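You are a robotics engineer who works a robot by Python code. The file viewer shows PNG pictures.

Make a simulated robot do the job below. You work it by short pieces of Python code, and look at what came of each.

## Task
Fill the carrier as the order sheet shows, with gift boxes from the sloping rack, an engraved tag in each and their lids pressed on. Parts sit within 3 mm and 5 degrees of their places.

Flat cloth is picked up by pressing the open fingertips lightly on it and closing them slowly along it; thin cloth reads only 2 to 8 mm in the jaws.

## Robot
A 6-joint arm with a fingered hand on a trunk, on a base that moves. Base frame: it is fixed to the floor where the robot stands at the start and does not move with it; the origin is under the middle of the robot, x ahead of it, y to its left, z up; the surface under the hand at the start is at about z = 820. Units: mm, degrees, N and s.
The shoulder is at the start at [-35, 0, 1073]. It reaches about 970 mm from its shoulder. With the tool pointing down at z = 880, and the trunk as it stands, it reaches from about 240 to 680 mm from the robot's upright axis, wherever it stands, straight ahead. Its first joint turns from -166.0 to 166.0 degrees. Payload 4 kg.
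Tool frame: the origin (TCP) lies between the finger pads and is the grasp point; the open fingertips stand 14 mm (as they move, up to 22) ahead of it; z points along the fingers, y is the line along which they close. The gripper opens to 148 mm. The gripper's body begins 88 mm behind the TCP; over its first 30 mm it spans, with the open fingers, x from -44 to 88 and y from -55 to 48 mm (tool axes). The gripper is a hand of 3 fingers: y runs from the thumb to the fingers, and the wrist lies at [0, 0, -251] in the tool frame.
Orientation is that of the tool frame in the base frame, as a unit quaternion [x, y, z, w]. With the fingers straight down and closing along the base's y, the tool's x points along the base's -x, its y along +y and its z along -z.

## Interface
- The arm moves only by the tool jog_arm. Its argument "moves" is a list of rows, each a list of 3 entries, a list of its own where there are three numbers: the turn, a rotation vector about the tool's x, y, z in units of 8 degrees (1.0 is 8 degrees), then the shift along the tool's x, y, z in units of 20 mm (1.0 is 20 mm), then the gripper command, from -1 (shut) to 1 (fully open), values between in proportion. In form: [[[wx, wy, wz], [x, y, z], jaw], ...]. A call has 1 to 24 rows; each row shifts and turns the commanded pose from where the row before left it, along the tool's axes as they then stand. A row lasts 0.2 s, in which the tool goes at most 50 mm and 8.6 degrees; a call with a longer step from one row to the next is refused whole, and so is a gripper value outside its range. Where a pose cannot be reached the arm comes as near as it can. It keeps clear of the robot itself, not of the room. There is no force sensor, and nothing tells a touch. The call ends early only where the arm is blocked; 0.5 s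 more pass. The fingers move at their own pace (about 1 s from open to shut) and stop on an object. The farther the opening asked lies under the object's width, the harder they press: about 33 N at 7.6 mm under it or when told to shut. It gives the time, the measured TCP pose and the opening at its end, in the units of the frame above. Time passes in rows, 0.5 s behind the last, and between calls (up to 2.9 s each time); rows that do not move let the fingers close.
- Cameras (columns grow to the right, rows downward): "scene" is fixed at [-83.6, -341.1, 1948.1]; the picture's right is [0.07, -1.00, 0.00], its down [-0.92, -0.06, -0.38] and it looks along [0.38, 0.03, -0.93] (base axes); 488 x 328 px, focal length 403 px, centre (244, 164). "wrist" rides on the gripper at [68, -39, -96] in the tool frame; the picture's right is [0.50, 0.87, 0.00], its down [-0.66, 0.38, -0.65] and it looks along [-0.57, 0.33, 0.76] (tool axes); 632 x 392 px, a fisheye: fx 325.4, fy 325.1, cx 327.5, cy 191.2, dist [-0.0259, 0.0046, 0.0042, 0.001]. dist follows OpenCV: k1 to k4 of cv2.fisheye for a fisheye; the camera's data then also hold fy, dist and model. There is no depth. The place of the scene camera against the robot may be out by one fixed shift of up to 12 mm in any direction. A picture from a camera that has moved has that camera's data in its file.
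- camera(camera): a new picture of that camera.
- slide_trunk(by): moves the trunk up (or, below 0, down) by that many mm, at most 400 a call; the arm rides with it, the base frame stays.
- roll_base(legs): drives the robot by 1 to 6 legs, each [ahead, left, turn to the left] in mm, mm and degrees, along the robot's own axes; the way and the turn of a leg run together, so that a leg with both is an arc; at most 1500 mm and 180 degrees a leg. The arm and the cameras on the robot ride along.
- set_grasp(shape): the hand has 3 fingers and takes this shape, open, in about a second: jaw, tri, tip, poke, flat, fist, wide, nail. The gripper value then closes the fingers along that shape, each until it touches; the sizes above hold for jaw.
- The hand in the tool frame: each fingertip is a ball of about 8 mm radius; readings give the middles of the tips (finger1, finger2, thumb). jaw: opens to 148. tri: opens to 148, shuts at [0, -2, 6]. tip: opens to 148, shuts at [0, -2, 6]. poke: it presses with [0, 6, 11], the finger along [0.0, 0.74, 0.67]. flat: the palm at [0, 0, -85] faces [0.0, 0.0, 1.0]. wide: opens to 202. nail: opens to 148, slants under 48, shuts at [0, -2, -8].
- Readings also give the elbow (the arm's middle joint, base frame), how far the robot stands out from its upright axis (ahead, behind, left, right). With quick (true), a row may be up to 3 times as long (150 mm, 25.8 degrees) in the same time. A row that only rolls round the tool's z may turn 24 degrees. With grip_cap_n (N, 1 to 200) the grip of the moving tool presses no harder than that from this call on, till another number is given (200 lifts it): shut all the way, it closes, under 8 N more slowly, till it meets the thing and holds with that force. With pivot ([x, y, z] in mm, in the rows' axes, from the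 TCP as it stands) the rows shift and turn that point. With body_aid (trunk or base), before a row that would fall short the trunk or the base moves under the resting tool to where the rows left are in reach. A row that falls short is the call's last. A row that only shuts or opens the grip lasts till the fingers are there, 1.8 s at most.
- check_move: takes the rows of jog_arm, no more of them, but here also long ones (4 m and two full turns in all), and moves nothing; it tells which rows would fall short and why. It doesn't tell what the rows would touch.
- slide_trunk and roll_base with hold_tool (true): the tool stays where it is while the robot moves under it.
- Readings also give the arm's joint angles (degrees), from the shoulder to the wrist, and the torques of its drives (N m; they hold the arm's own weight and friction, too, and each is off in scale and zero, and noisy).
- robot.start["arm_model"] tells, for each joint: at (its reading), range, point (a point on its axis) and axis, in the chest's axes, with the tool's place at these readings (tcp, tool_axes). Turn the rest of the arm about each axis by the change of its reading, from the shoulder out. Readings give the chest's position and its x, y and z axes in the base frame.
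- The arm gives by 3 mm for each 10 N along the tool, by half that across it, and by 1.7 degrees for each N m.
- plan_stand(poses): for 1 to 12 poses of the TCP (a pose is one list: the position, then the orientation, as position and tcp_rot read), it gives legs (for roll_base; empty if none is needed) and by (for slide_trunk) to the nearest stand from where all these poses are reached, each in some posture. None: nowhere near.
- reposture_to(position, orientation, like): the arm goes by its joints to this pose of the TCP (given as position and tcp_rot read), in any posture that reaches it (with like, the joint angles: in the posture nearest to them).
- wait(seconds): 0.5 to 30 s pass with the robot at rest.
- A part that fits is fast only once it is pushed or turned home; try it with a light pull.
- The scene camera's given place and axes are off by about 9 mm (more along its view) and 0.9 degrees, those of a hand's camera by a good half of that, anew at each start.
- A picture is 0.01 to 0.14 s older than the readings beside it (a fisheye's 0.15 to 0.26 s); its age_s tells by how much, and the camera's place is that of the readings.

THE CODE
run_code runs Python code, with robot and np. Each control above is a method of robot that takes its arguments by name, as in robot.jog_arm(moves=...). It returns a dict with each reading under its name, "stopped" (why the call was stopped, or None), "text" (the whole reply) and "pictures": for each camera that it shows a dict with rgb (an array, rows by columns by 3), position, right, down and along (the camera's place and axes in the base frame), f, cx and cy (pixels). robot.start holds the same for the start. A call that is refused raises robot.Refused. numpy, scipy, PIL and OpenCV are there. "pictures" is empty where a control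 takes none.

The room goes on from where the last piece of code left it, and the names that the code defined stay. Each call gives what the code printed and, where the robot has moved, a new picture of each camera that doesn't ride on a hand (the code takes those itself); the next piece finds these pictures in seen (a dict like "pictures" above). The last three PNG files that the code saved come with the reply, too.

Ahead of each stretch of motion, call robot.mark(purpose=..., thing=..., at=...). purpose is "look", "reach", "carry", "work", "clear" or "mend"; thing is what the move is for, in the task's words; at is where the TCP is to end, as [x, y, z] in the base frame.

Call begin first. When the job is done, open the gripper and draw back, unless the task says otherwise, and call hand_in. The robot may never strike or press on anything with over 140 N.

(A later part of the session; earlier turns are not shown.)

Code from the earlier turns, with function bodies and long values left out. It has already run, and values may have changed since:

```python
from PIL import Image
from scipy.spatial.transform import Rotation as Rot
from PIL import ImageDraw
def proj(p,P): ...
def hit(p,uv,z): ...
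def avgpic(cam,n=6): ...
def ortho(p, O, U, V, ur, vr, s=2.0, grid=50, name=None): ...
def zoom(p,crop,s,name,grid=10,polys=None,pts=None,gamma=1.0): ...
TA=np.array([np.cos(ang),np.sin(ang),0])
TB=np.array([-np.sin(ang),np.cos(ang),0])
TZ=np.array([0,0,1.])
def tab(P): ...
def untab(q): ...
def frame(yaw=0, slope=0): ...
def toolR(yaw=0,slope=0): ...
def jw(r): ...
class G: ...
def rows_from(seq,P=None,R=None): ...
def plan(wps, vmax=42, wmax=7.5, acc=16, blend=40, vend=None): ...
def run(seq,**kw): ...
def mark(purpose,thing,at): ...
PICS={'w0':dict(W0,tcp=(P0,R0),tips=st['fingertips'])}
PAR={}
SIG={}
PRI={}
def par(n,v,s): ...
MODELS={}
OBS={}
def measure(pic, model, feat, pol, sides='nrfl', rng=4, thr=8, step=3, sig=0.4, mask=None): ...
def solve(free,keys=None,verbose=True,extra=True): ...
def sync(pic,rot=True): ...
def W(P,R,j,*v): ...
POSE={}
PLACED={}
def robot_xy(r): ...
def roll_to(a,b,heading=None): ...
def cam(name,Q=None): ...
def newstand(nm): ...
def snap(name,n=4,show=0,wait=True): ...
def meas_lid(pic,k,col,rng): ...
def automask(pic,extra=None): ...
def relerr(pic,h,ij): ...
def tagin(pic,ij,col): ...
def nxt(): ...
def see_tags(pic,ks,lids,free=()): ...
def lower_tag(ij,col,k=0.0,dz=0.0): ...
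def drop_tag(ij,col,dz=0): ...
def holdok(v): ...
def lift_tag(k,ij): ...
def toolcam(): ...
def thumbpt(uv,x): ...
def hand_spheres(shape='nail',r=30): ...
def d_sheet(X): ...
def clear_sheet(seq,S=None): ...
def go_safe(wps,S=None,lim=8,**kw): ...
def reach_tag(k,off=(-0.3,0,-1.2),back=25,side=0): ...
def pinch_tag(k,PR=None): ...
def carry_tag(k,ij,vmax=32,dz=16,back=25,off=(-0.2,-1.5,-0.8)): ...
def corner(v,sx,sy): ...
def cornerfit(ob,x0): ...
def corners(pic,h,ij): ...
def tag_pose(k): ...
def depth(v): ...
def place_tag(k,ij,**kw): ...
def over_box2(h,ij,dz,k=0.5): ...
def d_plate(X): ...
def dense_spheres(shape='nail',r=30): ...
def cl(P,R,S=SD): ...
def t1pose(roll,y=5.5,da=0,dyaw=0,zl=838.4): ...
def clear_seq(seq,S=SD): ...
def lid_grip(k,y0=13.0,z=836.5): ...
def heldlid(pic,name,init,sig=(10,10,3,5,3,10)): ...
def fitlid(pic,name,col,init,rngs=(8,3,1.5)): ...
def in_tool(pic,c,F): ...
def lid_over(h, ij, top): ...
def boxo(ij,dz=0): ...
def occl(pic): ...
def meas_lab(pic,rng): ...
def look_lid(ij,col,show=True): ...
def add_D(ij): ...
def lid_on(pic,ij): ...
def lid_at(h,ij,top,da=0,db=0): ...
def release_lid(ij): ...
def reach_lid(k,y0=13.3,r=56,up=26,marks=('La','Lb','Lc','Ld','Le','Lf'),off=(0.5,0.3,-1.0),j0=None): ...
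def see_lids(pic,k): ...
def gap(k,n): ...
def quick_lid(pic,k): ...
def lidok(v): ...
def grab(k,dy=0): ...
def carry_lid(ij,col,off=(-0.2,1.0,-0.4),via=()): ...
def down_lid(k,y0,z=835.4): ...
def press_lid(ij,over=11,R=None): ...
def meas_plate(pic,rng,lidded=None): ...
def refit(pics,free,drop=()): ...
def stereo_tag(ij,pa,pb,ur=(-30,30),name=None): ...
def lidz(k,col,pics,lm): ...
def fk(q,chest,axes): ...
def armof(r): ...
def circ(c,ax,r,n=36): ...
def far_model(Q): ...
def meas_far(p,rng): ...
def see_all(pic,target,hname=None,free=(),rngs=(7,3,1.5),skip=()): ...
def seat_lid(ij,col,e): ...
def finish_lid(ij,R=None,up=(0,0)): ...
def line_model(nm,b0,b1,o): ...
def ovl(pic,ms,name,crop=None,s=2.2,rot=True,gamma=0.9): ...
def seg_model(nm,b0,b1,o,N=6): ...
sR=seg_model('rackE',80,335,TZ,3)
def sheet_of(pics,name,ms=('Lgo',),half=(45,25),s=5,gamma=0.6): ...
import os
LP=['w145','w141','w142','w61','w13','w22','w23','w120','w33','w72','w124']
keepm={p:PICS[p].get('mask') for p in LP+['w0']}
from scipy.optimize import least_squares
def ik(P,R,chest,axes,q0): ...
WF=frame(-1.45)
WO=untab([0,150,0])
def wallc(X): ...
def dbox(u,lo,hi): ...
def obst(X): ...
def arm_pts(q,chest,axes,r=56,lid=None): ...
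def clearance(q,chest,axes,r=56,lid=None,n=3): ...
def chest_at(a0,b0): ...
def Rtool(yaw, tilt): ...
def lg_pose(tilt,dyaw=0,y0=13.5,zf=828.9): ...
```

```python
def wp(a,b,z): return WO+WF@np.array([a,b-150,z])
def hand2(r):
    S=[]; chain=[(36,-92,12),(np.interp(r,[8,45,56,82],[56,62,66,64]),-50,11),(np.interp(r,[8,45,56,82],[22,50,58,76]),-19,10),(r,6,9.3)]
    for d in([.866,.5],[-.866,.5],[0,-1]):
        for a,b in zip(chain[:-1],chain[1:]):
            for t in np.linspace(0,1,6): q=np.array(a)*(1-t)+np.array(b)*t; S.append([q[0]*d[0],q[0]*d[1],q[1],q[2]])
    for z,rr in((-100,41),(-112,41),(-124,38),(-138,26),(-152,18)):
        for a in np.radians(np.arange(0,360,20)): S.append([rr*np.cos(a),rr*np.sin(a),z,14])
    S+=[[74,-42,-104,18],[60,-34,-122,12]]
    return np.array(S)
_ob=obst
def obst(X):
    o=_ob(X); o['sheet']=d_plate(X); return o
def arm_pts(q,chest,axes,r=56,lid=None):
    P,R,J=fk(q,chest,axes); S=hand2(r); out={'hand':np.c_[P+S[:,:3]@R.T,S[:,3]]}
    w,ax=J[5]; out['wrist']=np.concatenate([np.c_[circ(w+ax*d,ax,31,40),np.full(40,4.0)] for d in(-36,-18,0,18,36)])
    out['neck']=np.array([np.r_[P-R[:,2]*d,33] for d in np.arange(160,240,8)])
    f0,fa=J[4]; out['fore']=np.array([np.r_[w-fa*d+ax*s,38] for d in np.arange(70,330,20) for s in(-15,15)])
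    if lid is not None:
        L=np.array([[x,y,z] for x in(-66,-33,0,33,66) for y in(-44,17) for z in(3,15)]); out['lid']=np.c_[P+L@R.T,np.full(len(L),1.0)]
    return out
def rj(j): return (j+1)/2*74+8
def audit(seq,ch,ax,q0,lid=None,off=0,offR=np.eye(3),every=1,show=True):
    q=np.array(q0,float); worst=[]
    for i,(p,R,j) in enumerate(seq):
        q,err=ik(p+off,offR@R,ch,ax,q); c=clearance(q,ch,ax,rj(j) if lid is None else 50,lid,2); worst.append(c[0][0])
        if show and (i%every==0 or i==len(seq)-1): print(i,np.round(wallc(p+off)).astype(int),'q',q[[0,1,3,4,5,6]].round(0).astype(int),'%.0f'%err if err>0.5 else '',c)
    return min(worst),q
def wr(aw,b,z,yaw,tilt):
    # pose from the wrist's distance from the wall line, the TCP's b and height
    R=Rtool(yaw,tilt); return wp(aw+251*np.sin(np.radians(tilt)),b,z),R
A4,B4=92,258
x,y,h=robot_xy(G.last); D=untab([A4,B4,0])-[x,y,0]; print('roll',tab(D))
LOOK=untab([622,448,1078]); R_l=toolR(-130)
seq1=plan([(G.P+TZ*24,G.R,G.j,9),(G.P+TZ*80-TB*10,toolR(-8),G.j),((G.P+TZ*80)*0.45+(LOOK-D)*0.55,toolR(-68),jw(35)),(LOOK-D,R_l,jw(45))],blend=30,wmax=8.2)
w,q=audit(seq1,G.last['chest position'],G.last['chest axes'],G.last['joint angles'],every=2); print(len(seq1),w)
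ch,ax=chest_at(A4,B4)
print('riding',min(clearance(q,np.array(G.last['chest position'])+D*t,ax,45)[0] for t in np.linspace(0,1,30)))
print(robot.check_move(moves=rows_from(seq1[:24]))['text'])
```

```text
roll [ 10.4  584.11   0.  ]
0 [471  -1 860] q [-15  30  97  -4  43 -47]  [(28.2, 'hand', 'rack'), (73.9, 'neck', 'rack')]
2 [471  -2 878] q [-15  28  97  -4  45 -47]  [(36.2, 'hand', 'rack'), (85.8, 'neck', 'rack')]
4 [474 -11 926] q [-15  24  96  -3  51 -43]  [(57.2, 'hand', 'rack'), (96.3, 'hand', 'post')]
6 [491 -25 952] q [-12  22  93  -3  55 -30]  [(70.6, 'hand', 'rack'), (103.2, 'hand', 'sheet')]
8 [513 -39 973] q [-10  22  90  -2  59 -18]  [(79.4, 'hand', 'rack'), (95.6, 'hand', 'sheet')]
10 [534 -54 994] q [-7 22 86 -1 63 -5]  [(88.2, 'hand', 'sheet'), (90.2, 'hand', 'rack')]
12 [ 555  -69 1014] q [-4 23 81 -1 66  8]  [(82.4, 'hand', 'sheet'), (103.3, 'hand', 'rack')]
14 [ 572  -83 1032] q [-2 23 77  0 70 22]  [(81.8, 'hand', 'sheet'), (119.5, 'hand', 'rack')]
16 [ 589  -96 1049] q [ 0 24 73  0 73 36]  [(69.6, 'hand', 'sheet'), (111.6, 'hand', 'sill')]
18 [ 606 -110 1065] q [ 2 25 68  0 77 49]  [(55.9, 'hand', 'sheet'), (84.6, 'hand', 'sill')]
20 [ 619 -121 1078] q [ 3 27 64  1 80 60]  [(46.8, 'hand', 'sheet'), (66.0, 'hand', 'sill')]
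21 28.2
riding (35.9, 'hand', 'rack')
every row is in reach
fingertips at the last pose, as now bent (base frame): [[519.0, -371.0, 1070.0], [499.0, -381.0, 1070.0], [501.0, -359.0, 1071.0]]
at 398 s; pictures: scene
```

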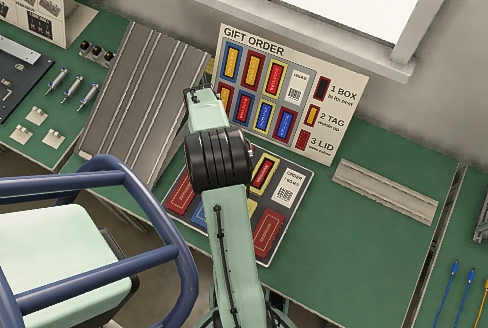

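```python
def entry_wps(j1=jw(45)):
    return [(wp(640,468,1010),toolR(-185),j1,22),(*wr(655,470,945,125,3),j1,22),(*wr(690,455,888,117,6),j1,18),(*wr(697,400,872,110,6.5),j1,14)]
def corridor_wps(j1=jw(45),z=864):
    return [(*wr(699,300,866,101,5.5),j1,18),(*wr(703,215,z,93,3),jw(66),14),(*wr(705,cb,z-2,90,1.3),jw(74),9)]
cb=float(wallc(POSE['Lg'](PAR)[0])[1]); print('lid in wall coords',wallc(POSE['Lg'](PAR)[0]))
keep=(G.P,G.R,G.j); G.P,G.R,G.j=LOOK,R_l,jw(45)
seq2=plan(entry_wps()+corridor_wps(),blend=25,wmax=8.2,acc=8); G.P,G.R,G.j=keep
w,q2=audit(seq2,ch,ax,q,every=1); print(len(seq2),w)
```

```text
lid in wall coords (array(744.99), np.float64(172.8357211333937), array(831.))
0 [ 615  464 1075] q [ 3 27 64  1 80 62]  [(68.2, 'hand', 'sill'), (74.6, 'hand', 'rack')]
1 [ 618  464 1069] q [ 4 28 64  1 79 67]  [(64.3, 'hand', 'sill'), (72.1, 'hand', 'rack')]
2 [ 621  465 1060] q [ 4 28 64  1 78 75]  [(59.3, 'hand', 'sill'), (69.3, 'hand', 'rack')]
3 [ 625  465 1049] q [ 4 29 64  1 77 83]  [(55.2, 'hand', 'sill'), (66.6, 'hand', 'post')]
4 [ 629  466 1039] q [ 4 30 64  1 76 91]  [(52.3, 'hand', 'sill'), (65.3, 'hand', 'post')]
5 [ 633  467 1029] q [ 4 31 64  1 75 99]  [(39.6, 'hand', 'sill'), (66.2, 'hand', 'post')]
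6 [ 637  467 1019] q [  4  32  64   1  75 107]  [(27.7, 'hand', 'sill'), (69.4, 'hand', 'post')]
7 [ 641  468 1009] q [  4  33  63   1  74 115]  [(17.7, 'hand', 'sill'), (64.5, 'hand', 'wall')]
8 [645 468 998] q [  4  34  64   1  72 123]  [(9.8, 'hand', 'sill'), (56.6, 'hand', 'wall')]
9 [650 469 988] q [  4  35  64   1  70 131]  [(3.4, 'hand', 'sill'), (58.0, 'hand', 'rack')]
10 [654 469 977] q [  4  36  64   0  69 139]  [(1.0, 'hand', 'sill'), (50.5, 'hand', 'rack')]
11 [659 469 967] q [  4  37  64   0  67 147]  [(5.4, 'hand', 'sill'), (44.2, 'hand', 'rack')]
12 [663 470 956] q [  4  38  64   0  66 156]  [(13.5, 'hand', 'sill'), (39.7, 'hand', 'rack')]
13 [670 469 944] q [  4  39  63   0  65 164]  [(23.1, 'hand', 'sill'), (38.2, 'hand', 'rack')]
14 [681 466 930] q [  5  41  62  -1  63 166]  [(29.3, 'hand', 'sill'), (42.1, 'hand', 'rack')]
15 [692 462 916] q [  5  43  60  -1  62 167]  [(33.8, 'hand', 'block'), (38.7, 'hand', 'sill')]
16 [704 459 903] q [  6  45  59  -1  61 169]  [(30.1, 'hand', 'block'), (33.5, 'neck', 'sill')]
17 [713 451 891] q [  7  47  58  -1  60 170]  [(24.0, 'wrist', 'sill'), (28.0, 'neck', 'sill')]
18 [718 440 884] q [  8  48  58  -1  59 171]  [(18.6, 'wrist', 'sill'), (24.1, 'neck', 'sill')]
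19 [721 427 880] q [  9  48  59   0  58 171]  [(16.1, 'wrist', 'sill'), (22.2, 'neck', 'sill')]
20 [723 414 876] q [ 10  47  60   0  57 172]  [(15.1, 'wrist', 'sill'), (17.6, 'hand', 'rack')]
21 [724 400 873] q [ 11  47  61   0  56 172]  [(11.1, 'hand', 'rack'), (14.8, 'wrist', 'sill')]
22 [725 383 871] q [ 13  47  62   1  56 172]  [(4.9, 'hand', 'rack'), (14.3, 'wrist', 'sill')]
23 [725 365 870] q [ 14  46  63   1  55 172]  [(3.3, 'hand', 'rack'), (14.4, 'neck', 'rack')]
24 [724 348 869] q [ 16  46  64   2  55 171]  [(3.6, 'hand', 'rack'), (13.8, 'neck', 'rack')]
25 [724 330 868] q [ 17  46  65   3  55 171]  [(3.6, 'hand', 'rack'), (13.4, 'neck', 'rack')]
26 [723 312 867] q [ 19  46  65   3  54 171]  [(3.6, 'hand', 'rack'), (13.0, 'neck', 'rack')]
27 [722 296 866] q [ 21  46  66   4  54 171]  [(3.5, 'hand', 'rack'), (12.7, 'neck', 'rack')]
28 [722 282 866] q [ 22  46  66   4  55 170]  [(3.6, 'hand', 'rack'), (12.7, 'neck', 'rack')]
29 [720 268 865] q [ 23  46  66   4  55 170]  [(3.4, 'hand', 'rack'), (12.7, 'neck', 'rack')]
30 [719 254 865] q [ 24  46  66   5  55 170]  [(3.3, 'hand', 'rack'), (12.6, 'neck', 'rack')]
31 [718 240 865] q [ 26  46  66   5  56 170]  [(3.2, 'hand', 'rack'), (12.5, 'neck', 'rack')]
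32 [717 227 864] q [ 27  46  65   5  56 170]  [(3.1, 'hand', 'rack'), (12.3, 'neck', 'rack')]
33 [716 215 864] q [ 28  47  65   5  57 170]  [(2.8, 'hand', 'rack'), (12.0, 'neck', 'rack')]
34 [715 206 864] q [ 29  47  65   6  58 170]  [(2.8, 'hand', 'rack'), (10.9, 'wrist', 'sill')]
35 [714 197 863] q [ 29  47  64   6  58 170]  [(2.6, 'hand', 'rack'), (10.0, 'wrist', 'sill')]
36 [713 188 863] q [ 30  47  64   6  59 169]  [(2.5, 'hand', 'rack'), (9.1, 'wrist', 'sill')]
37 [711 179 862] q [ 31  48  63   6  59 169]  [(2.3, 'hand', 'rack'), (8.3, 'wrist', 'sill')]
38 [711 173 862] q [ 32  48  63   6  60 169]  [(2.2, 'hand', 'rack'), (7.7, 'wrist', 'sill')]
39 1.0
at 398 s; pictures: none, as the robot has not moved
```

```python
tl=[]
for n in('w124','w131','w145','w111'):
    im=ortho(cam(n),wp(0,85.6,0),WF[:,0],-TZ,(230,700),(-1060,-810),s=1.5,grid=50,name='t.png'); I=Image.open('t.png').convert('RGB'); d=ImageDraw.Draw(I)
    cs,sn=np.cos(np.radians(24)),np.sin(np.radians(24))
    for w_ in(0,-18):
        d.line([((659.3+u*cs-w_*sn-230)*1.5,(1060-(1021.3+u*sn+w_*cs))*1.5) for u in(0,-460)],fill=(255,0,255))
    tl.append(np.array(I))
Image.fromarray(np.concatenate([np.concatenate(tl[:2],1),np.concatenate(tl[2:],1)])).save('a.png'); os.remove('t.png')
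for n,f in(('w131','b.png'),('w124','c.png')):
    zoom(PICS[n],(380,130,632,392),4,f,0,gamma=0.8); Image.open(f).rotate(180).save(f)
```

```text
at 398 s; pictures: a.png, b.png, c.png
```

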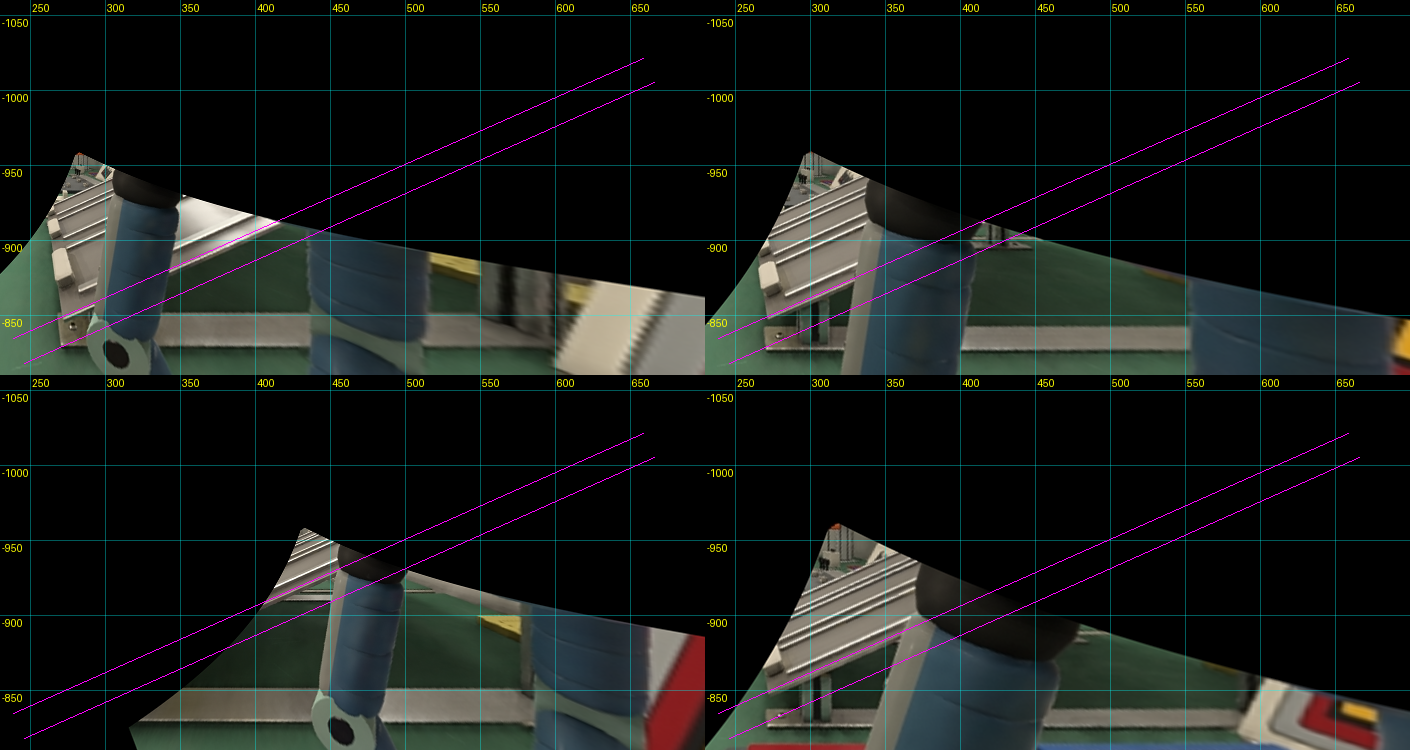

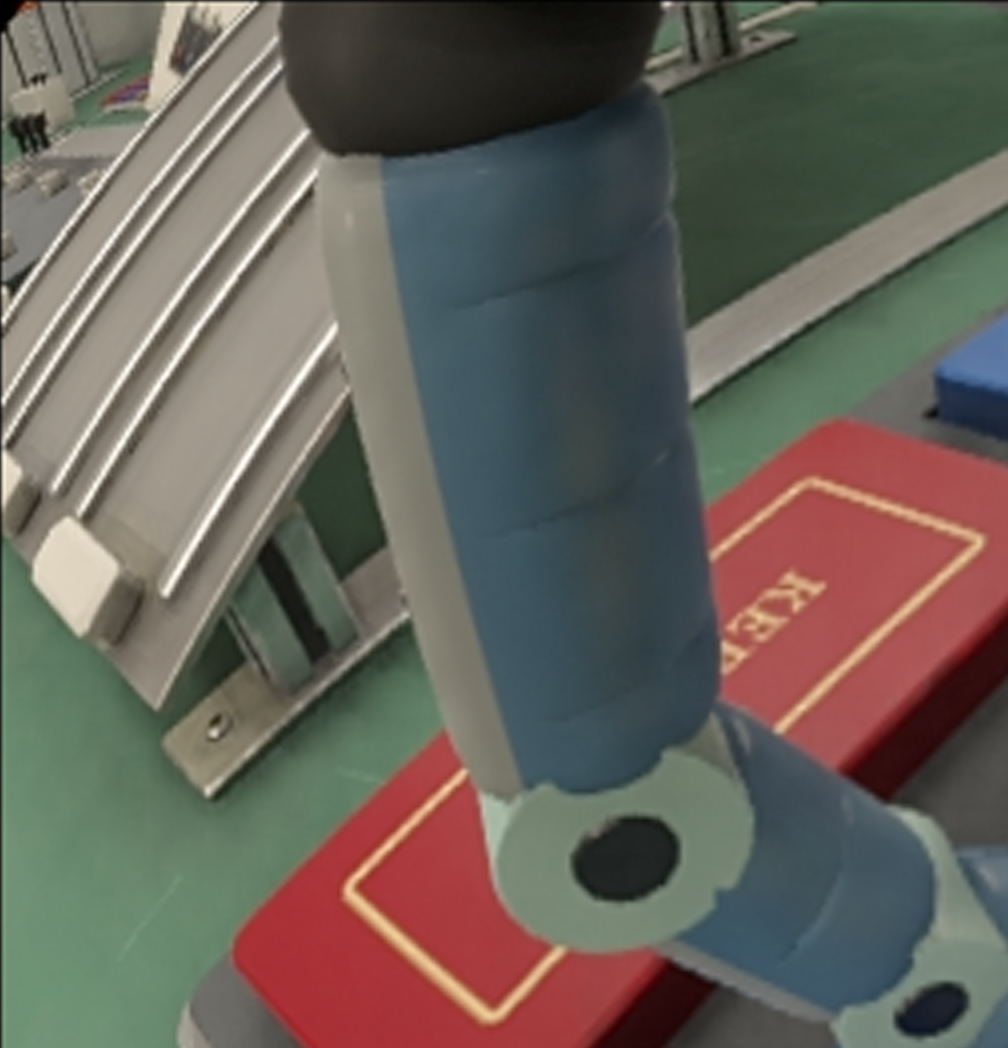

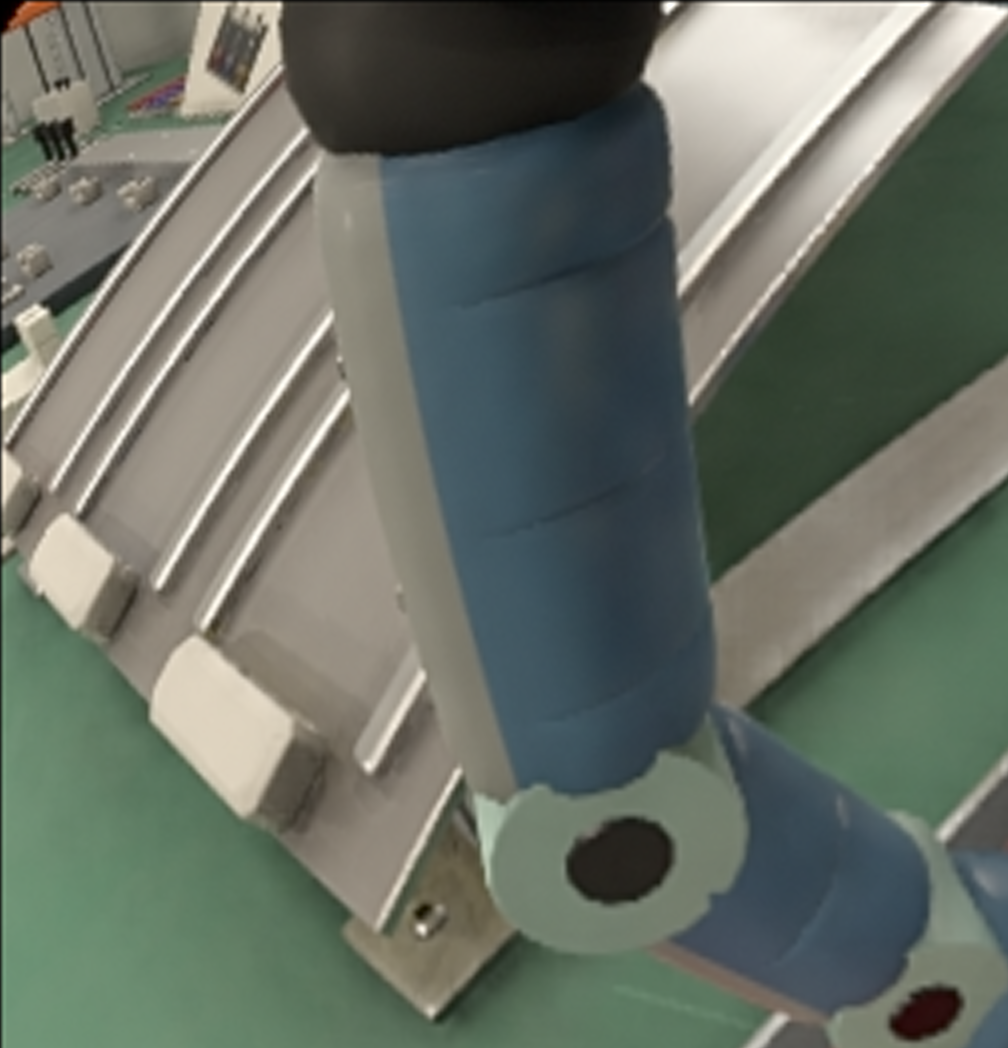

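```python
print('foot bar end',wallc(hit(cam('w141'),np.array([455.5,354.]),823)),wallc(hit(cam('w141'),np.array([467,357.]),823)))
_ob2=obst
def obst(X):
    o=_ob2(X); a,b,z=wallc(X); cs,sn=np.cos(np.radians(24)),np.sin(np.radians(24)); u=(a-659.3)*cs+(z-1021.3)*sn; w=-(a-659.3)*sn+(z-1021.3)*cs
    o['rack']=dbox((u,b,w),(-460,80,-6),(0,360,6)); return o
def entry_wps(j1=jw(45)):
    return [(wp(622,470,1000),toolR(-185),j1,22),(*wr(640,470,935,127,3),j1,22),(*wr(688,458,880,120,6),j1,18),(*wr(697,410,861,114,6.5),j1,14)]
def corridor_wps(j1=jw(45),z=857):
    return [(*wr(699,300,z+1,103,5.5),j1,18),(*wr(702,220,z,95,3.5),jw(64),14),(*wr(704,cb,z,90.5,1.7),jw(74),9)]
keep=(G.P,G.R,G.j); G.P,G.R,G.j=LOOK,R_l,jw(45)
seq2=plan(entry_wps()+corridor_wps(),blend=25,wmax=8.2,acc=8); G.P,G.R,G.j=keep
w,q2=audit(seq2,ch,ax,q,every=2); print(len(seq2),w)
```

```text
foot bar end (array(661.2), np.float64(315.64793750727404), array(823.)) (array(665.79), np.float64(347.95888622717797), array(823.))
0 [ 615  464 1075] q [ 3 27 64  1 80 62]  [(69.0, 'hand', 'sill'), (74.6, 'hand', 'rack')]
2 [ 616  465 1057] q [ 3 28 66  1 77 74]  [(64.3, 'hand', 'sill'), (69.1, 'hand', 'post')]
4 [ 619  467 1034] q [ 3 29 67  1 74 91]  [(62.9, 'hand', 'sill'), (65.3, 'hand', 'post')]
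6 [ 621  469 1012] q [  3  30  69   1  71 107]  [(43.9, 'hand', 'sill'), (72.2, 'hand', 'post')]
8 [627 470 989] q [  3  32  70   1  68 123]  [(28.0, 'hand', 'sill'), (60.8, 'hand', 'rack')]
10 [638 470 967] q [  3  34  70   0  65 139]  [(20.2, 'hand', 'sill'), (46.9, 'hand', 'rack')]
12 [648 470 946] q [  4  36  70   0  63 155]  [(29.9, 'hand', 'sill'), (39.9, 'hand', 'post')]
14 [669 467 921] q [  4  40  67  -1  61 164]  [(34.8, 'hand', 'block'), (40.9, 'hand', 'post')]
16 [695 462 897] q [  5  44  61  -1  60 166]  [(19.1, 'hand', 'block'), (38.9, 'wrist', 'sill')]
18 [715 448 878] q [  7  48  58  -1  59 168]  [(20.5, 'wrist', 'sill'), (25.4, 'hand', 'wall')]
20 [722 424 867] q [  9  48  59   0  57 169]  [(15.4, 'wrist', 'sill'), (21.3, 'hand', 'wall')]
22 [725 394 861] q [ 12  48  61   1  55 169]  [(13.9, 'wrist', 'sill'), (20.9, 'neck', 'sill')]
24 [724 359 860] q [ 15  47  63   2  54 169]  [(12.8, 'neck', 'rack'), (14.9, 'wrist', 'sill')]
26 [724 324 859] q [ 18  46  65   3  54 169]  [(12.9, 'neck', 'rack'), (15.9, 'hand', 'rack')]
28 [722 292 858] q [ 21  46  66   4  54 169]  [(12.8, 'neck', 'rack'), (15.8, 'hand', 'rack')]
30 [720 264 858] q [ 23  46  66   4  54 168]  [(12.9, 'neck', 'rack'), (15.8, 'hand', 'rack')]
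32 [719 237 857] q [ 26  47  66   5  55 168]  [(12.8, 'neck', 'rack'), (14.7, 'wrist', 'sill')]
34 [716 214 857] q [ 28  47  65   6  56 168]  [(12.5, 'neck', 'rack'), (12.6, 'wrist', 'sill')]
36 [714 196 857] q [ 29  48  65   6  57 168]  [(10.8, 'wrist', 'sill'), (12.4, 'neck', 'rack')]
38 [712 179 857] q [ 31  48  64   6  58 168]  [(9.2, 'wrist', 'sill'), (12.1, 'neck', 'rack')]
39 [711 173 857] q [ 32  48  64   6  58 168]  [(8.6, 'wrist', 'sill'), (12.0, 'neck', 'rack')]
40 8.6
at 398 s; pictures: none, as the robot has not moved
```

```python
mark('clear','blue lid',LOOK-D)
run(seq1)
mark('reach','yellow lid',wp(711,173,836))
r=roll_to(A4-1,B4); newstand('st4'); PAR['st4'][:]=PAR['st3']; PRI['st4']=PAR['st3'].copy(); SIG['st4']=np.array([8,8,.6])
print(r['stopped'],tab(G.P))
pic=nxt(); snap(pic); G.pic=pic
ovl(pic,['sillB','rackE','back','Lgo','wallU'],'a.png',None,2.2,rot=False)
```

```text
t 402.2  tab [ 612.46 -137.59 1074.6 ] err [ 0.86 -1.48 -3.4 ] grip 72.2 [[38.4, 22.3, 6.3], [-37.6, 22.6, 5.8], [0.3, -45.1, 6.1]] tau [-0.03, -19.82, -0.46, -6.41, -0.16, 0.03, -0.17]
t: 410.3
position: [677.0, 12.6, 1074.5]
tcp_rot: [0.972, 0.234, -0.003, -0.002]
grip_width: 72.2
shape: jaw
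fingertips: [[38.4, 22.3, 6.3], [-37.6, 22.6, 5.8], [0.3, -45.1, 6.1]]
joint angles: [3.8, 26.7, 0.0, 64.2, 0.7, 79.8, 59.0]
joint torques: [0.26, -19.92, -0.46, -6.2, -0.05, -0.05, -0.15]
elbow: [330.6, 33.4, 1353.6]
trunk travel left (down, up): [-225.0, 92.0]
robot x, y, heading: [115.9, 48.4, -0.3]
stands out: [638.0, 302.0, 350.0, 260.0]
chest position: [50.8, 50.1, 1077.8]
chest axes: [[0.9857, -0.0037, -0.1686], [0.0038, 1.0, 0.0], [0.1686, -0.0006, 0.9857]]
stopped in leg 1: the robot was blocked (the scanner: something stands in the base's way); the commanded pose is now the measured one
robot tab [86.99 90.6   0.  ]
stopped in leg 1: the robot was blocked (the scanner: something stands in the base's way); the commanded pose is now the measured one [ 614.97  282.99 1077.9 ]
at 411 s; pictures: scene, a.png
```

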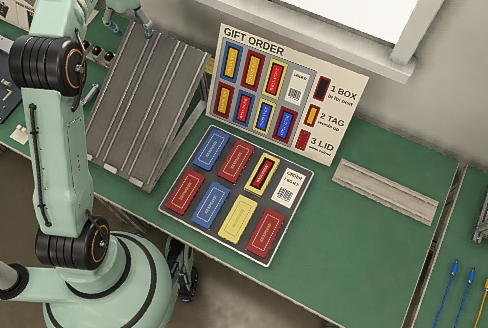

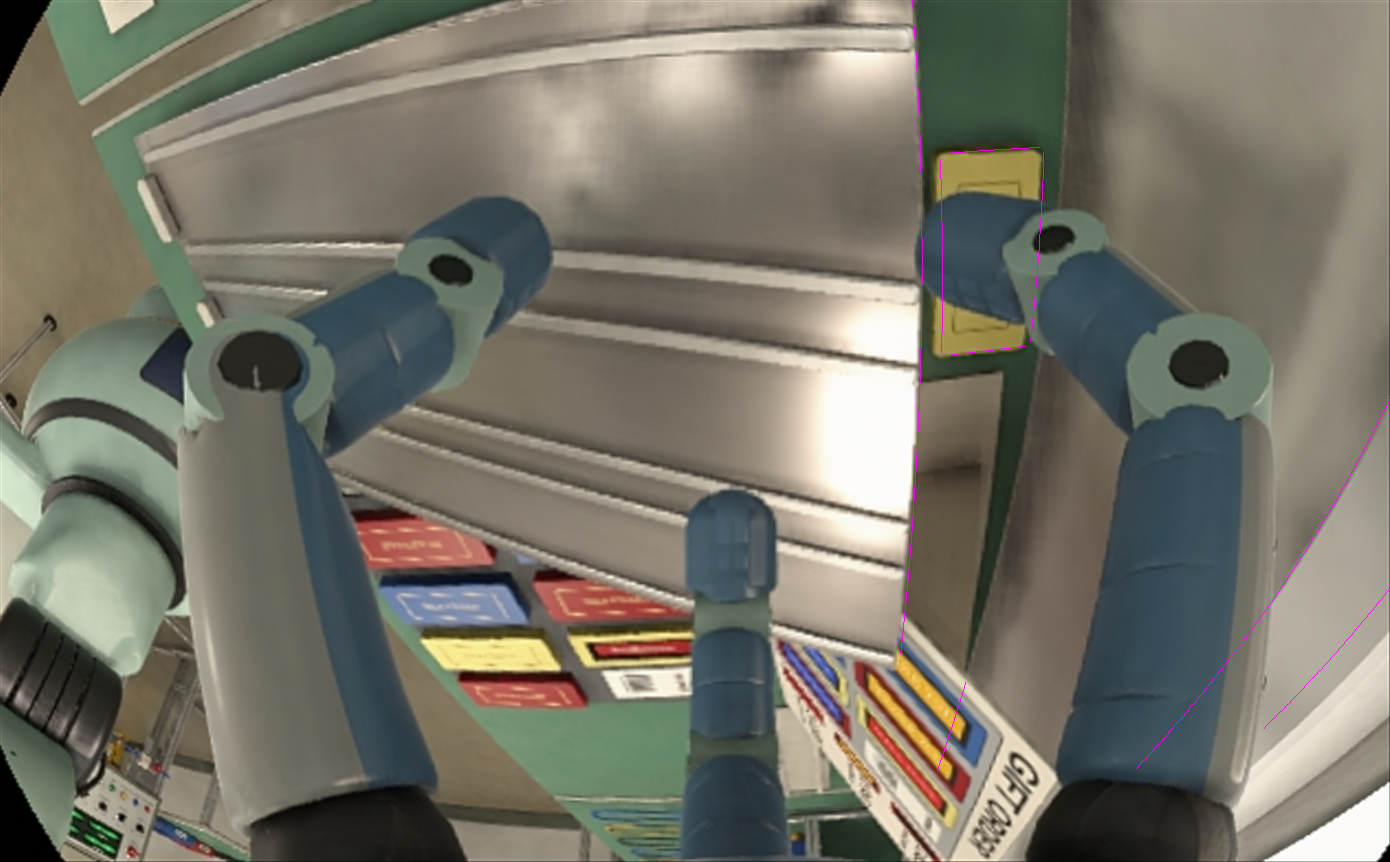

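```python
pic=G.pic; G.pLg=pic
seg_model('back',-680,360,TA,8); OBS[('w139','back')]=[]; OBS[('s9','back')]=[]; PRI['back']=PAR['back'].copy(); SIG['back']=np.array([1.5,.3,.2])
def corner_models():
    cs,sn=np.cos(np.radians(24)),np.sin(np.radians(24))
    par('rackS',[85.6,358.7],[3,3])
    MODELS['rackS']=lambda Q:{'r':(wp(659.3-5*cs,Q['rackS'][0],1021.3-5*sn),wp(659.3-400*cs,Q['rackS'][0],1021.3-400*sn),-WF[:,1]),'l':(wp(659.3-5*cs,Q['rackS'][1],1021.3-5*sn),wp(659.3-400*cs,Q['rackS'][1],1021.3-400*sn),WF[:,1])}
corner_models()
for rng in(3,1.5):
    for p in('w0','w1','w2','w26','w35','s9'): measure(p,'rackS','grn',-1,sides='rl',rng=rng,thr=3,step=4)
    solve(['rackS'],[k for k in OBS if k[1]=='rackS' and k[0]!=pic],extra=False,verbose=rng<2)
for rng in(6,3,1.5):
    measure(pic,'rackE','grn',-1,sides=sR,rng=rng,thr=5,step=4); measure(pic,'back','grn',1,sides='GH',rng=rng,thr=4,step=4); measure(pic,'rackS','grn',-1,sides='l',rng=rng,thr=3,step=4)
    measure(pic,'Lgo','yel',1,sides='rnf',rng=rng,thr=12,step=2); measure(pic,'Lgb','yel',1,sides='l',rng=rng,thr=6,step=2)
    if rng<5: meas_lid(pic,'Lg','Y',rng)
    for d in('D10','D11','D12','D13','D00','D01'): meas_lid(pic,d,PLACED[(int(d[1]),int(d[2]))],min(rng,3))
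    meas_lab(pic,min(rng,3))
    solve(['e_'+pic,'st4','Lg'],[k for k in OBS if k[0]==pic],extra=False,verbose=rng<2)
print([(k[1],s,len(q),float(np.median(q).round(2))) for k,s,q,sg in G.res]); sync(pic); print(wallc(POSE['Lg'](PAR)[0]))
ovl(pic,['rackE','back','Lgo','Lgb','Lgg','rackS'],'a.png',(330,0,560,310),3.2,rot=False)
ovl(pic,['rackS','lab']+[d+'g' for d in('D10','D11','D12','D13','D00','D01')],'b.png',(0,0,420,340),2.8,rot=False)
```

```text
rackS [ 83.56 357.06] +- [0.07 0.08]
n 203 median |e| 0.35631509931110483 outl 0.08866995073891626
e_w146 [-0.   -0.01 -0.53 -0.13 -0.17  0.01] +- [0.7  0.7  0.42 0.05 0.03 0.1 ]
st4 [ 0.36 -0.06  0.13] +- [0.73 1.28 0.11]
Lg [744.03 155.42  89.51] +- [0.22 0.38 0.19]
n 216 median |e| 0.1273488593667596 outl 0.009259259259259259
[('rackE', 'C', 4, 0.06), ('back', 'G', 5, 0.02), ('back', 'H', 14, -0.0), ('rackS', 'l', 53, -0.06), ('Lgo', 'r', 5, -0.11), ('Lgo', 'n', 16, 0.05), ('Lgo', 'f', 21, -0.03), ('Lgb', 'l', 12, -0.08), ('D10g', 'r', 13, -0.17), ('D10g', 'f', 3, -0.14), ('D10g', 'l', 12, -0.13), ('D11g', 'r', 7, 0.06), ('D11g', 'f', 3, -0.04), ('D11g', 'l', 11, -0.07), ('D13g', 'l', 5, 0.11), ('D01g', 'n', 3, 0.04), ('D01g', 'r', 9, -0.13), ('D01g', 'l', 7, 0.02), ('lab', 'n', 4, -0.11), ('lab', 'r', 9, -0.01)]
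true-cmd [ 1.54 -1.27 -3.22] [-0.21  0.16  0.18]  reading-cmd [ 0.86 -1.48 -3.4 ]
(array(743.66), np.float64(174.24180157190617), array(831.))
at 411 s; pictures: a.png, b.png
```

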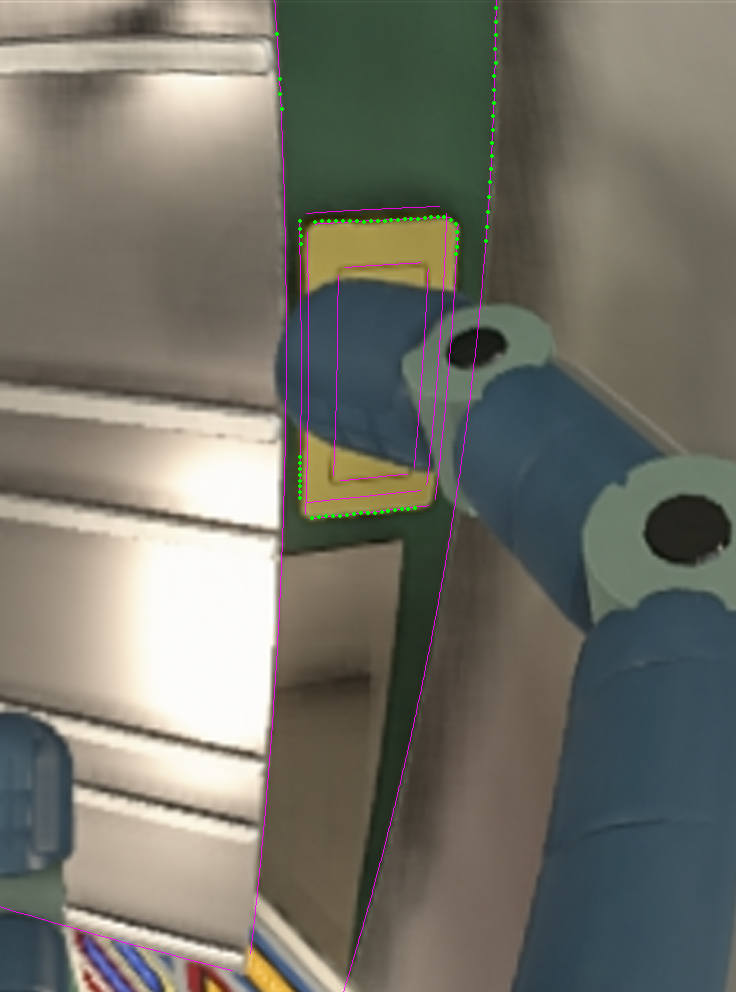

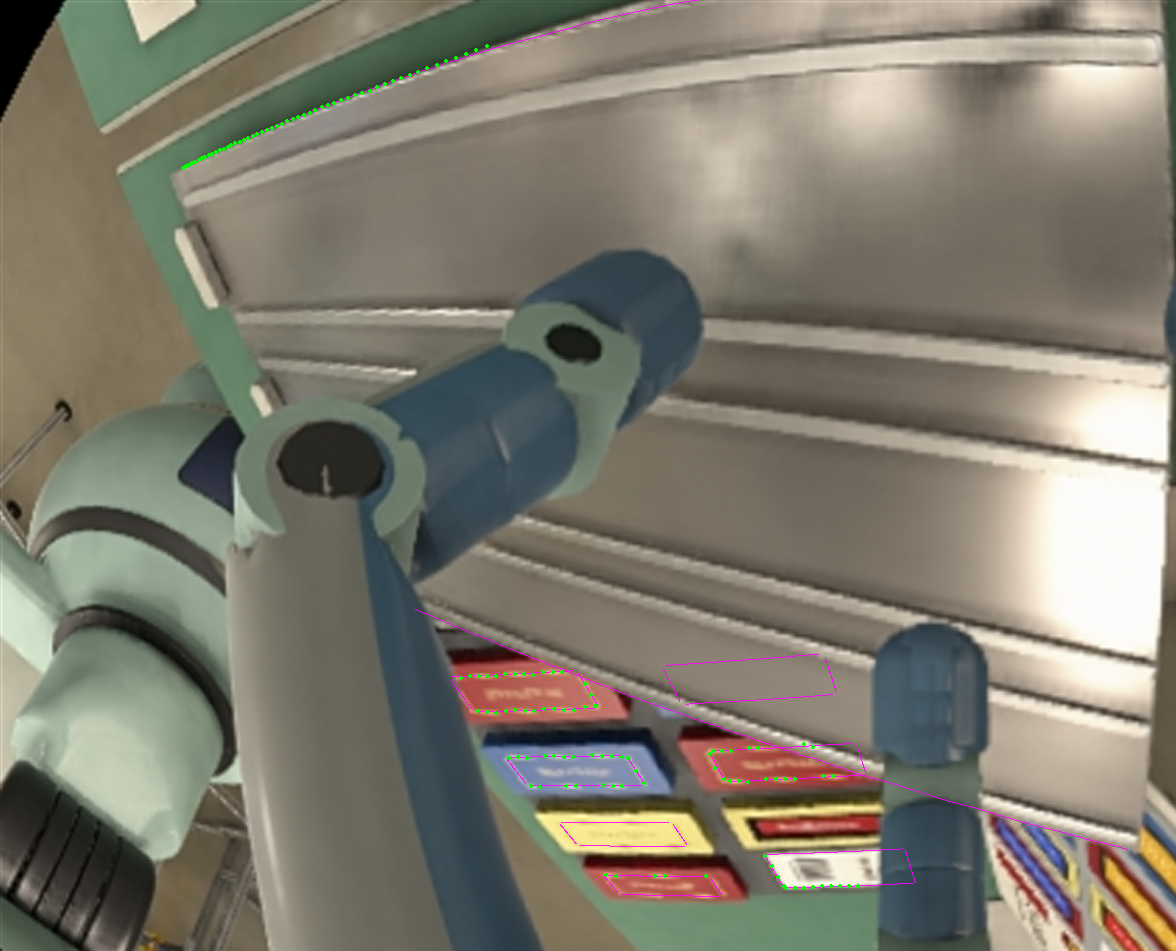

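```python
ch,ax=np.array(G.last['chest position']),G.last['chest axes']; q0=G.last['joint angles']
cb=float(wallc(POSE['Lg'](PAR)[0])[1])
for yw in(83,84,85,86):
    P,R=wr(703,cb,836,yw,2); q,err=ik(P,R,ch,ax,[18,50,0,60,3,60,-170]); print(yw,q.round(1),clearance(q,ch,ax,74))
j1=jw(45)
ENT=[(*wr(590,365,1072,-45,4),j1,22),(*wr(572,440,1062,40,10),j1,22),(*wr(588,452,1012,100,13),j1,22),(*wr(612,452,935,104,13),j1,22),(*wr(648,442,882,100,13),j1,18)]
COR=[(*wr(682,397,864,96,11),j1,14),(*wr(692,340,861,92,9),j1,16),(*wr(698,260,859,88,6),j1,18),(*wr(701,215,858,85.5,3.8),jw(64),14),(*wr(703,cb,857,83.5,2),jw(74),9)]
seq2=plan(ENT+COR,blend=25,wmax=8.3,acc=8)
w,q2=audit(seq2,ch,ax,q0,every=2); print(len(seq2),w)
```

```text
83 [  16.7   49.4    0.    62.7    3.    56.6 -167.7] [(10.8, 'neck', 'rack'), (11.6, 'wrist', 'sill'), (19.7, 'hand', 'post')]
84 [  16.7   49.4    0.    62.7    3.    56.6 -168.7] [(10.8, 'neck', 'rack'), (11.6, 'wrist', 'sill'), (20.7, 'hand', 'post')]
85 [  16.7   49.4    0.    62.7    3.    56.6 -169.7] [(10.8, 'neck', 'rack'), (11.6, 'wrist', 'sill'), (21.4, 'hand', 'sback')]
86 [  16.7   49.4    0.    62.7    3.    56.6 -170.7] [(10.8, 'neck', 'rack'), (11.6, 'wrist', 'sill'), (20.7, 'hand', 'sback')]
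0 [ 611  300 1078] q [ 3 26 64  1 80 57]  [(35.9, 'hand', 'rack'), (63.8, 'hand', 'post')]
2 [ 611  310 1077] q [ 2 27 64  0 79 46]  [(36.1, 'hand', 'rack'), (62.1, 'hand', 'post')]
4 [ 610  323 1076] q [ 1 27 63 -1 79 32]  [(38.1, 'hand', 'rack'), (60.7, 'hand', 'post')]
6 [ 609  336 1075] q [-1 27 63 -2 78 17]  [(38.1, 'hand', 'rack'), (60.5, 'hand', 'post')]
8 [ 608  348 1073] q [-2 28 63 -2 77  2]  [(35.0, 'hand', 'rack'), (60.7, 'hand', 'post')]
10 [ 608  361 1072] q [ -3  28  63  -3  77 -13]  [(33.5, 'hand', 'rack'), (60.7, 'hand', 'post')]
12 [ 609  375 1071] q [ -5  29  61  -4  76 -28]  [(34.6, 'hand', 'rack'), (56.8, 'hand', 'post')]
14 [ 610  390 1069] q [ -7  30  60  -5  76 -42]  [(46.8, 'hand', 'rack'), (53.3, 'hand', 'post')]
16 [ 612  404 1067] q [ -8  31  58  -6  76 -57]  [(40.6, 'hand', 'rack'), (52.5, 'hand', 'post')]
18 [ 613  418 1065] q [ -9  32  57  -7  75 -71]  [(37.2, 'hand', 'rack'), (53.1, 'hand', 'post')]
20 [ 615  433 1063] q [-11  33  56  -8  74 -87]  [(42.7, 'hand', 'rack'), (59.0, 'hand', 'post')]
22 [ 619  442 1055] q [ -11   34   55   -8   73 -102]  [(50.6, 'hand', 'rack'), (65.1, 'hand', 'post')]
24 [ 627  445 1042] q [ -11   36   55   -9   71 -118]  [(52.7, 'hand', 'post'), (55.6, 'hand', 'rack')]
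26 [ 635  448 1028] q [ -11   37   55  -10   69 -134]  [(41.1, 'hand', 'post'), (44.2, 'hand', 'rack')]
28 [ 643  451 1013] q [ -11   38   55  -10   67 -150]  [(34.7, 'hand', 'post'), (36.9, 'hand', 'rack')]
30 [656 452 975] q [ -10   42   54  -10   64 -155]  [(22.1, 'hand', 'rack'), (22.3, 'hand', 'post')]
32 [670 451 936] q [  -9   46   53  -10   61 -158]  [(15.3, 'hand', 'post'), (28.5, 'hand', 'rack')]
34 [688 446 906] q [  -8   51   49  -10   61 -157]  [(18.6, 'hand', 'post'), (25.8, 'hand', 'block')]
36 [707 435 882] q [  -6   55   44   -9   61 -157]  [(26.8, 'hand', 'post'), (27.6, 'hand', 'rack')]
38 [720 414 871] q [  -4   57   41   -7   62 -158]  [(20.9, 'hand', 'post'), (23.6, 'hand', 'rack')]
40 [729 387 864] q [  -1   57   42   -6   62 -158]  [(13.9, 'neck', 'rack'), (16.4, 'hand', 'rack')]
42 [731 356 862] q [   1   55   46   -4   60 -159]  [(9.6, 'neck', 'rack'), (13.0, 'hand', 'rack')]
44 [730 323 861] q [   4   53   51   -3   59 -160]  [(11.8, 'neck', 'rack'), (13.8, 'wrist', 'sill')]
46 [727 288 860] q [   7   51   55   -1   58 -162]  [(12.4, 'neck', 'rack'), (12.4, 'wrist', 'sill')]
48 [723 255 859] q [  10   50   58    0   57 -164]  [(11.7, 'wrist', 'sill'), (12.6, 'neck', 'rack')]
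50 [719 228 858] q [  12   49   60    1   58 -165]  [(11.1, 'wrist', 'sill'), (12.5, 'neck', 'rack')]
52 [716 207 858] q [  14   48   61    2   58 -166]  [(11.0, 'wrist', 'sill'), (12.1, 'neck', 'rack')]
54 [714 189 857] q [  15   48   62    2   58 -167]  [(11.1, 'wrist', 'sill'), (11.8, 'neck', 'rack')]
56 [712 174 857] q [  17   48   62    3   59 -168]  [(11.2, 'wrist', 'sill'), (11.4, 'neck', 'rack')]
57 9.6
at 411 s; pictures: none, as the robot has not moved
```

```python
G.off=untab((1.0,-1.0,-3.5)); G.offR=np.eye(3)
ENT=[W(*wr(590,365,1070,-45,4),j1,22),W(*wr(574,442,1060,40,10),j1,22),W(*wr(590,454,1012,100,13),j1,22),W(*wr(614,454,935,104,13),j1,20),W(*wr(650,444,882,100,13),j1,16),W(*wr(681,405,864,96,11),j1,10)]
COR=[(*wr(692,345,861,92,9),j1,14),(*wr(698,260,859,88.5,6),j1,18),(*wr(701,215,858,86.5,3.8),jw(64),14),(*wr(703,cb,857,85,2),jw(74),9)]
r=robot.check_move(moves=rows_from([(w_[0],w_[1],w_[2]) for w_ in ENT]+[W(*w_[:3]) for w_ in COR])); print(r['text'])
seq2=plan(ENT,blend=25,wmax=8.3,acc=8); w,q2=audit(seq2,ch,ax,q0,off=G.off,show=False); print(len(seq2),w)
if 'every row is in reach' in r['text'] and w>10:
    run(seq2); print(G.last['joint angles'],G.last['chest position'],G.last['chest axes'])
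    pic=nxt(); snap(pic); G.pic=pic
    ovl(pic,['sillB','rackE','back','Lgo','rackS'],'a.png',None,2.0,rot=False)
    s=avgpic('scene',6); s['scene']=True; PICS['s10']=s; P,R,J=armof(G.last); w_,a_=J[5]
    zoom(s,(90,0,230,90),8,'b.png',0,[proj(cam('s10'),circ(w_+a_*d,a_,35)) for d in(-40,40)],gamma=0.8)
    print(clearance(G.last['joint angles'],G.last['chest position'],G.last['chest axes'],45),wallc(w_))
```

```text
every row is in reach
fingertips at the last pose, as now bent (base frame): [[676.0, -165.0, 850.0], [713.0, -97.0, 850.0], [753.0, -162.0, 852.0]]
42 17.6
t 420.0  tab [733.89 385.4  864.2 ] err [-0.22 -2.07 -3.3 ] grip 72.2 [[38.4, 22.3, 6.3], [-38.8, 21.9, 6.2], [0.3, -45.1, 6.1]] tau [-0.29, -25.84, -0.66, -6.71, -0.33, -0.24, -0.11]
[-2.8, 59.5, 0.0, 37.0, -5.9, 64.7, -157.9] [50.9, 50.1, 1077.8] [[0.9857, -0.0037, -0.1686], [0.0038, 1.0, 0.0], [0.1686, -0.0006, 0.9857]]
[(22.6, 'wrist', 'sill'), (24.3, 'hand', 'post'), (25.3, 'neck', 'rack')] (array(682.06), np.float64(404.9801141355854), array(1110.99))
at 420 s; pictures: scene, a.png, b.png
```

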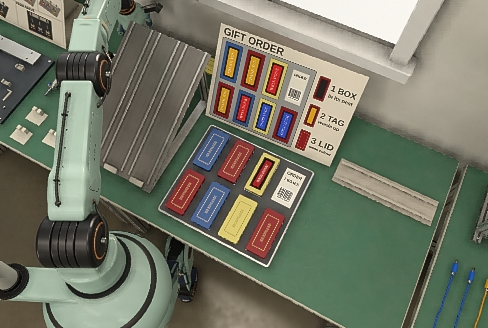

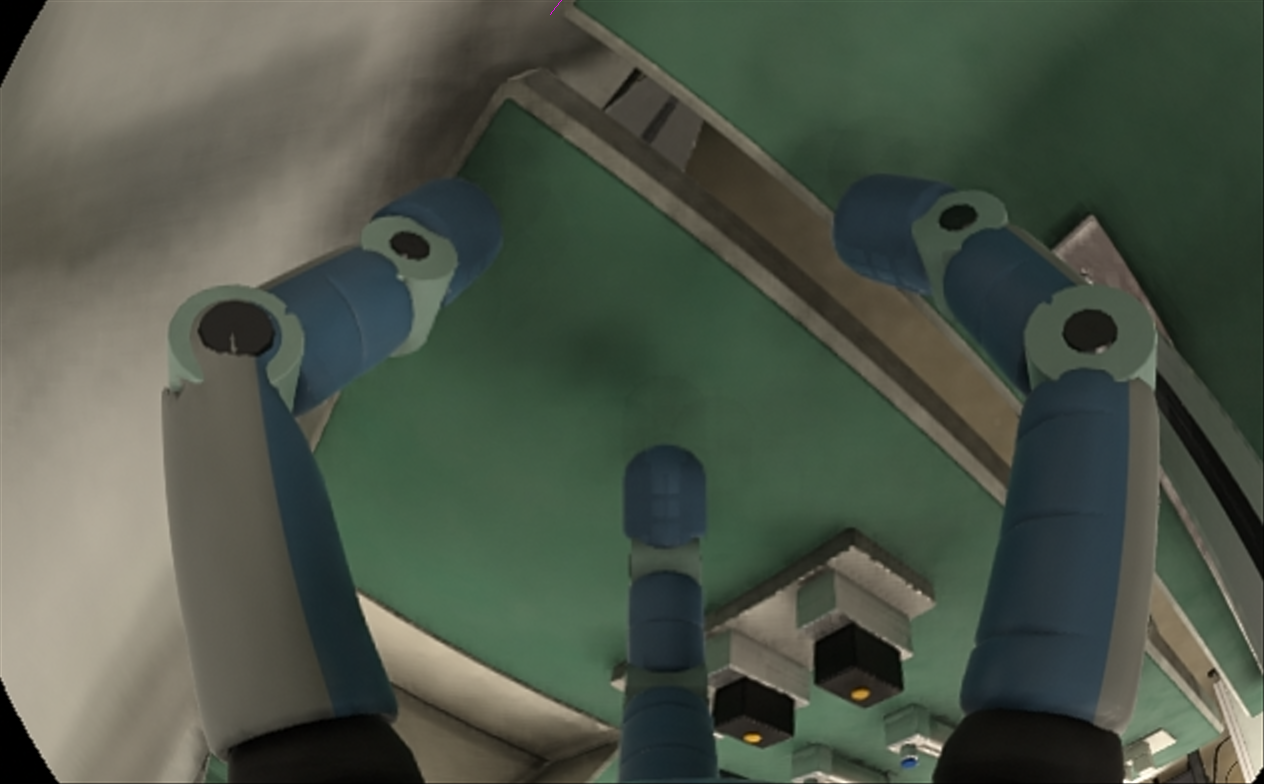

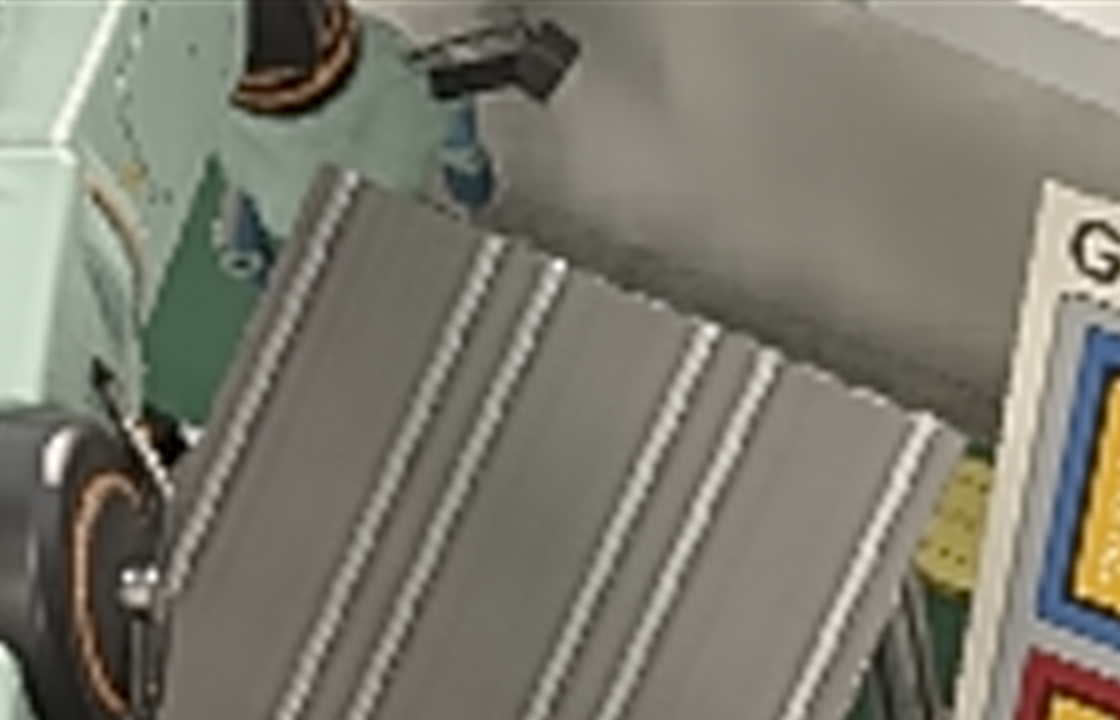

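```python
G.off=untab((0.6,-1.5,-3.3)); G.offR=np.eye(3)
seq3=plan([W(*w_) for w_ in COR],blend=25,wmax=5,acc=6); w,q2=audit(seq3,ch,ax,G.last['joint angles'],off=G.off,show=False); print(len(seq3),w,q2.round(1)); assert w>8
run(seq3); print(G.last['joint angles'])
pic=nxt(); snap(pic); G.pic=pic
print(clearance(G.last['joint angles'],G.last['chest position'],G.last['chest axes'],74),wallc(armof(G.last)[2][5][0]))
ovl(pic,['back','Lgo','Lgg'],'a.png',None,2.0,rot=False)
s=avgpic('scene',6); s['scene']=True; PICS['s11']=s; P,R,J=armof(G.last); w_,a_=J[5]
zoom(s,(130,0,270,90),8,'b.png',0,[proj(cam('s11'),circ(w_+a_*d,a_,35)) for d in(-40,40)],gamma=0.8)
```

```text
19 9.3 [  16.8   47.7    0.    62.5    2.9   58.6 -169.7]
t 424.7  tab [712.75 154.64 857.  ] err [ 1.21 -3.09 -3.3 ] grip 130.3 [[64.0, 36.9, 6.0], [-63.9, 37.1, 6.5], [-0.3, -74.1, 6.5]] tau [1.37, -23.44, -0.7, -5.91, -0.15, -0.04, -0.17]
[16.9, 48.0, 0.0, 61.9, 3.1, 59.3, -170.2]
[(9.9, 'wrist', 'sill'), (12.0, 'neck', 'rack'), (14.4, 'hand', 'rack')] (array(704.47), np.float64(172.8999348343137), array(1107.14))
at 425 s; pictures: scene, a.png, b.png
```

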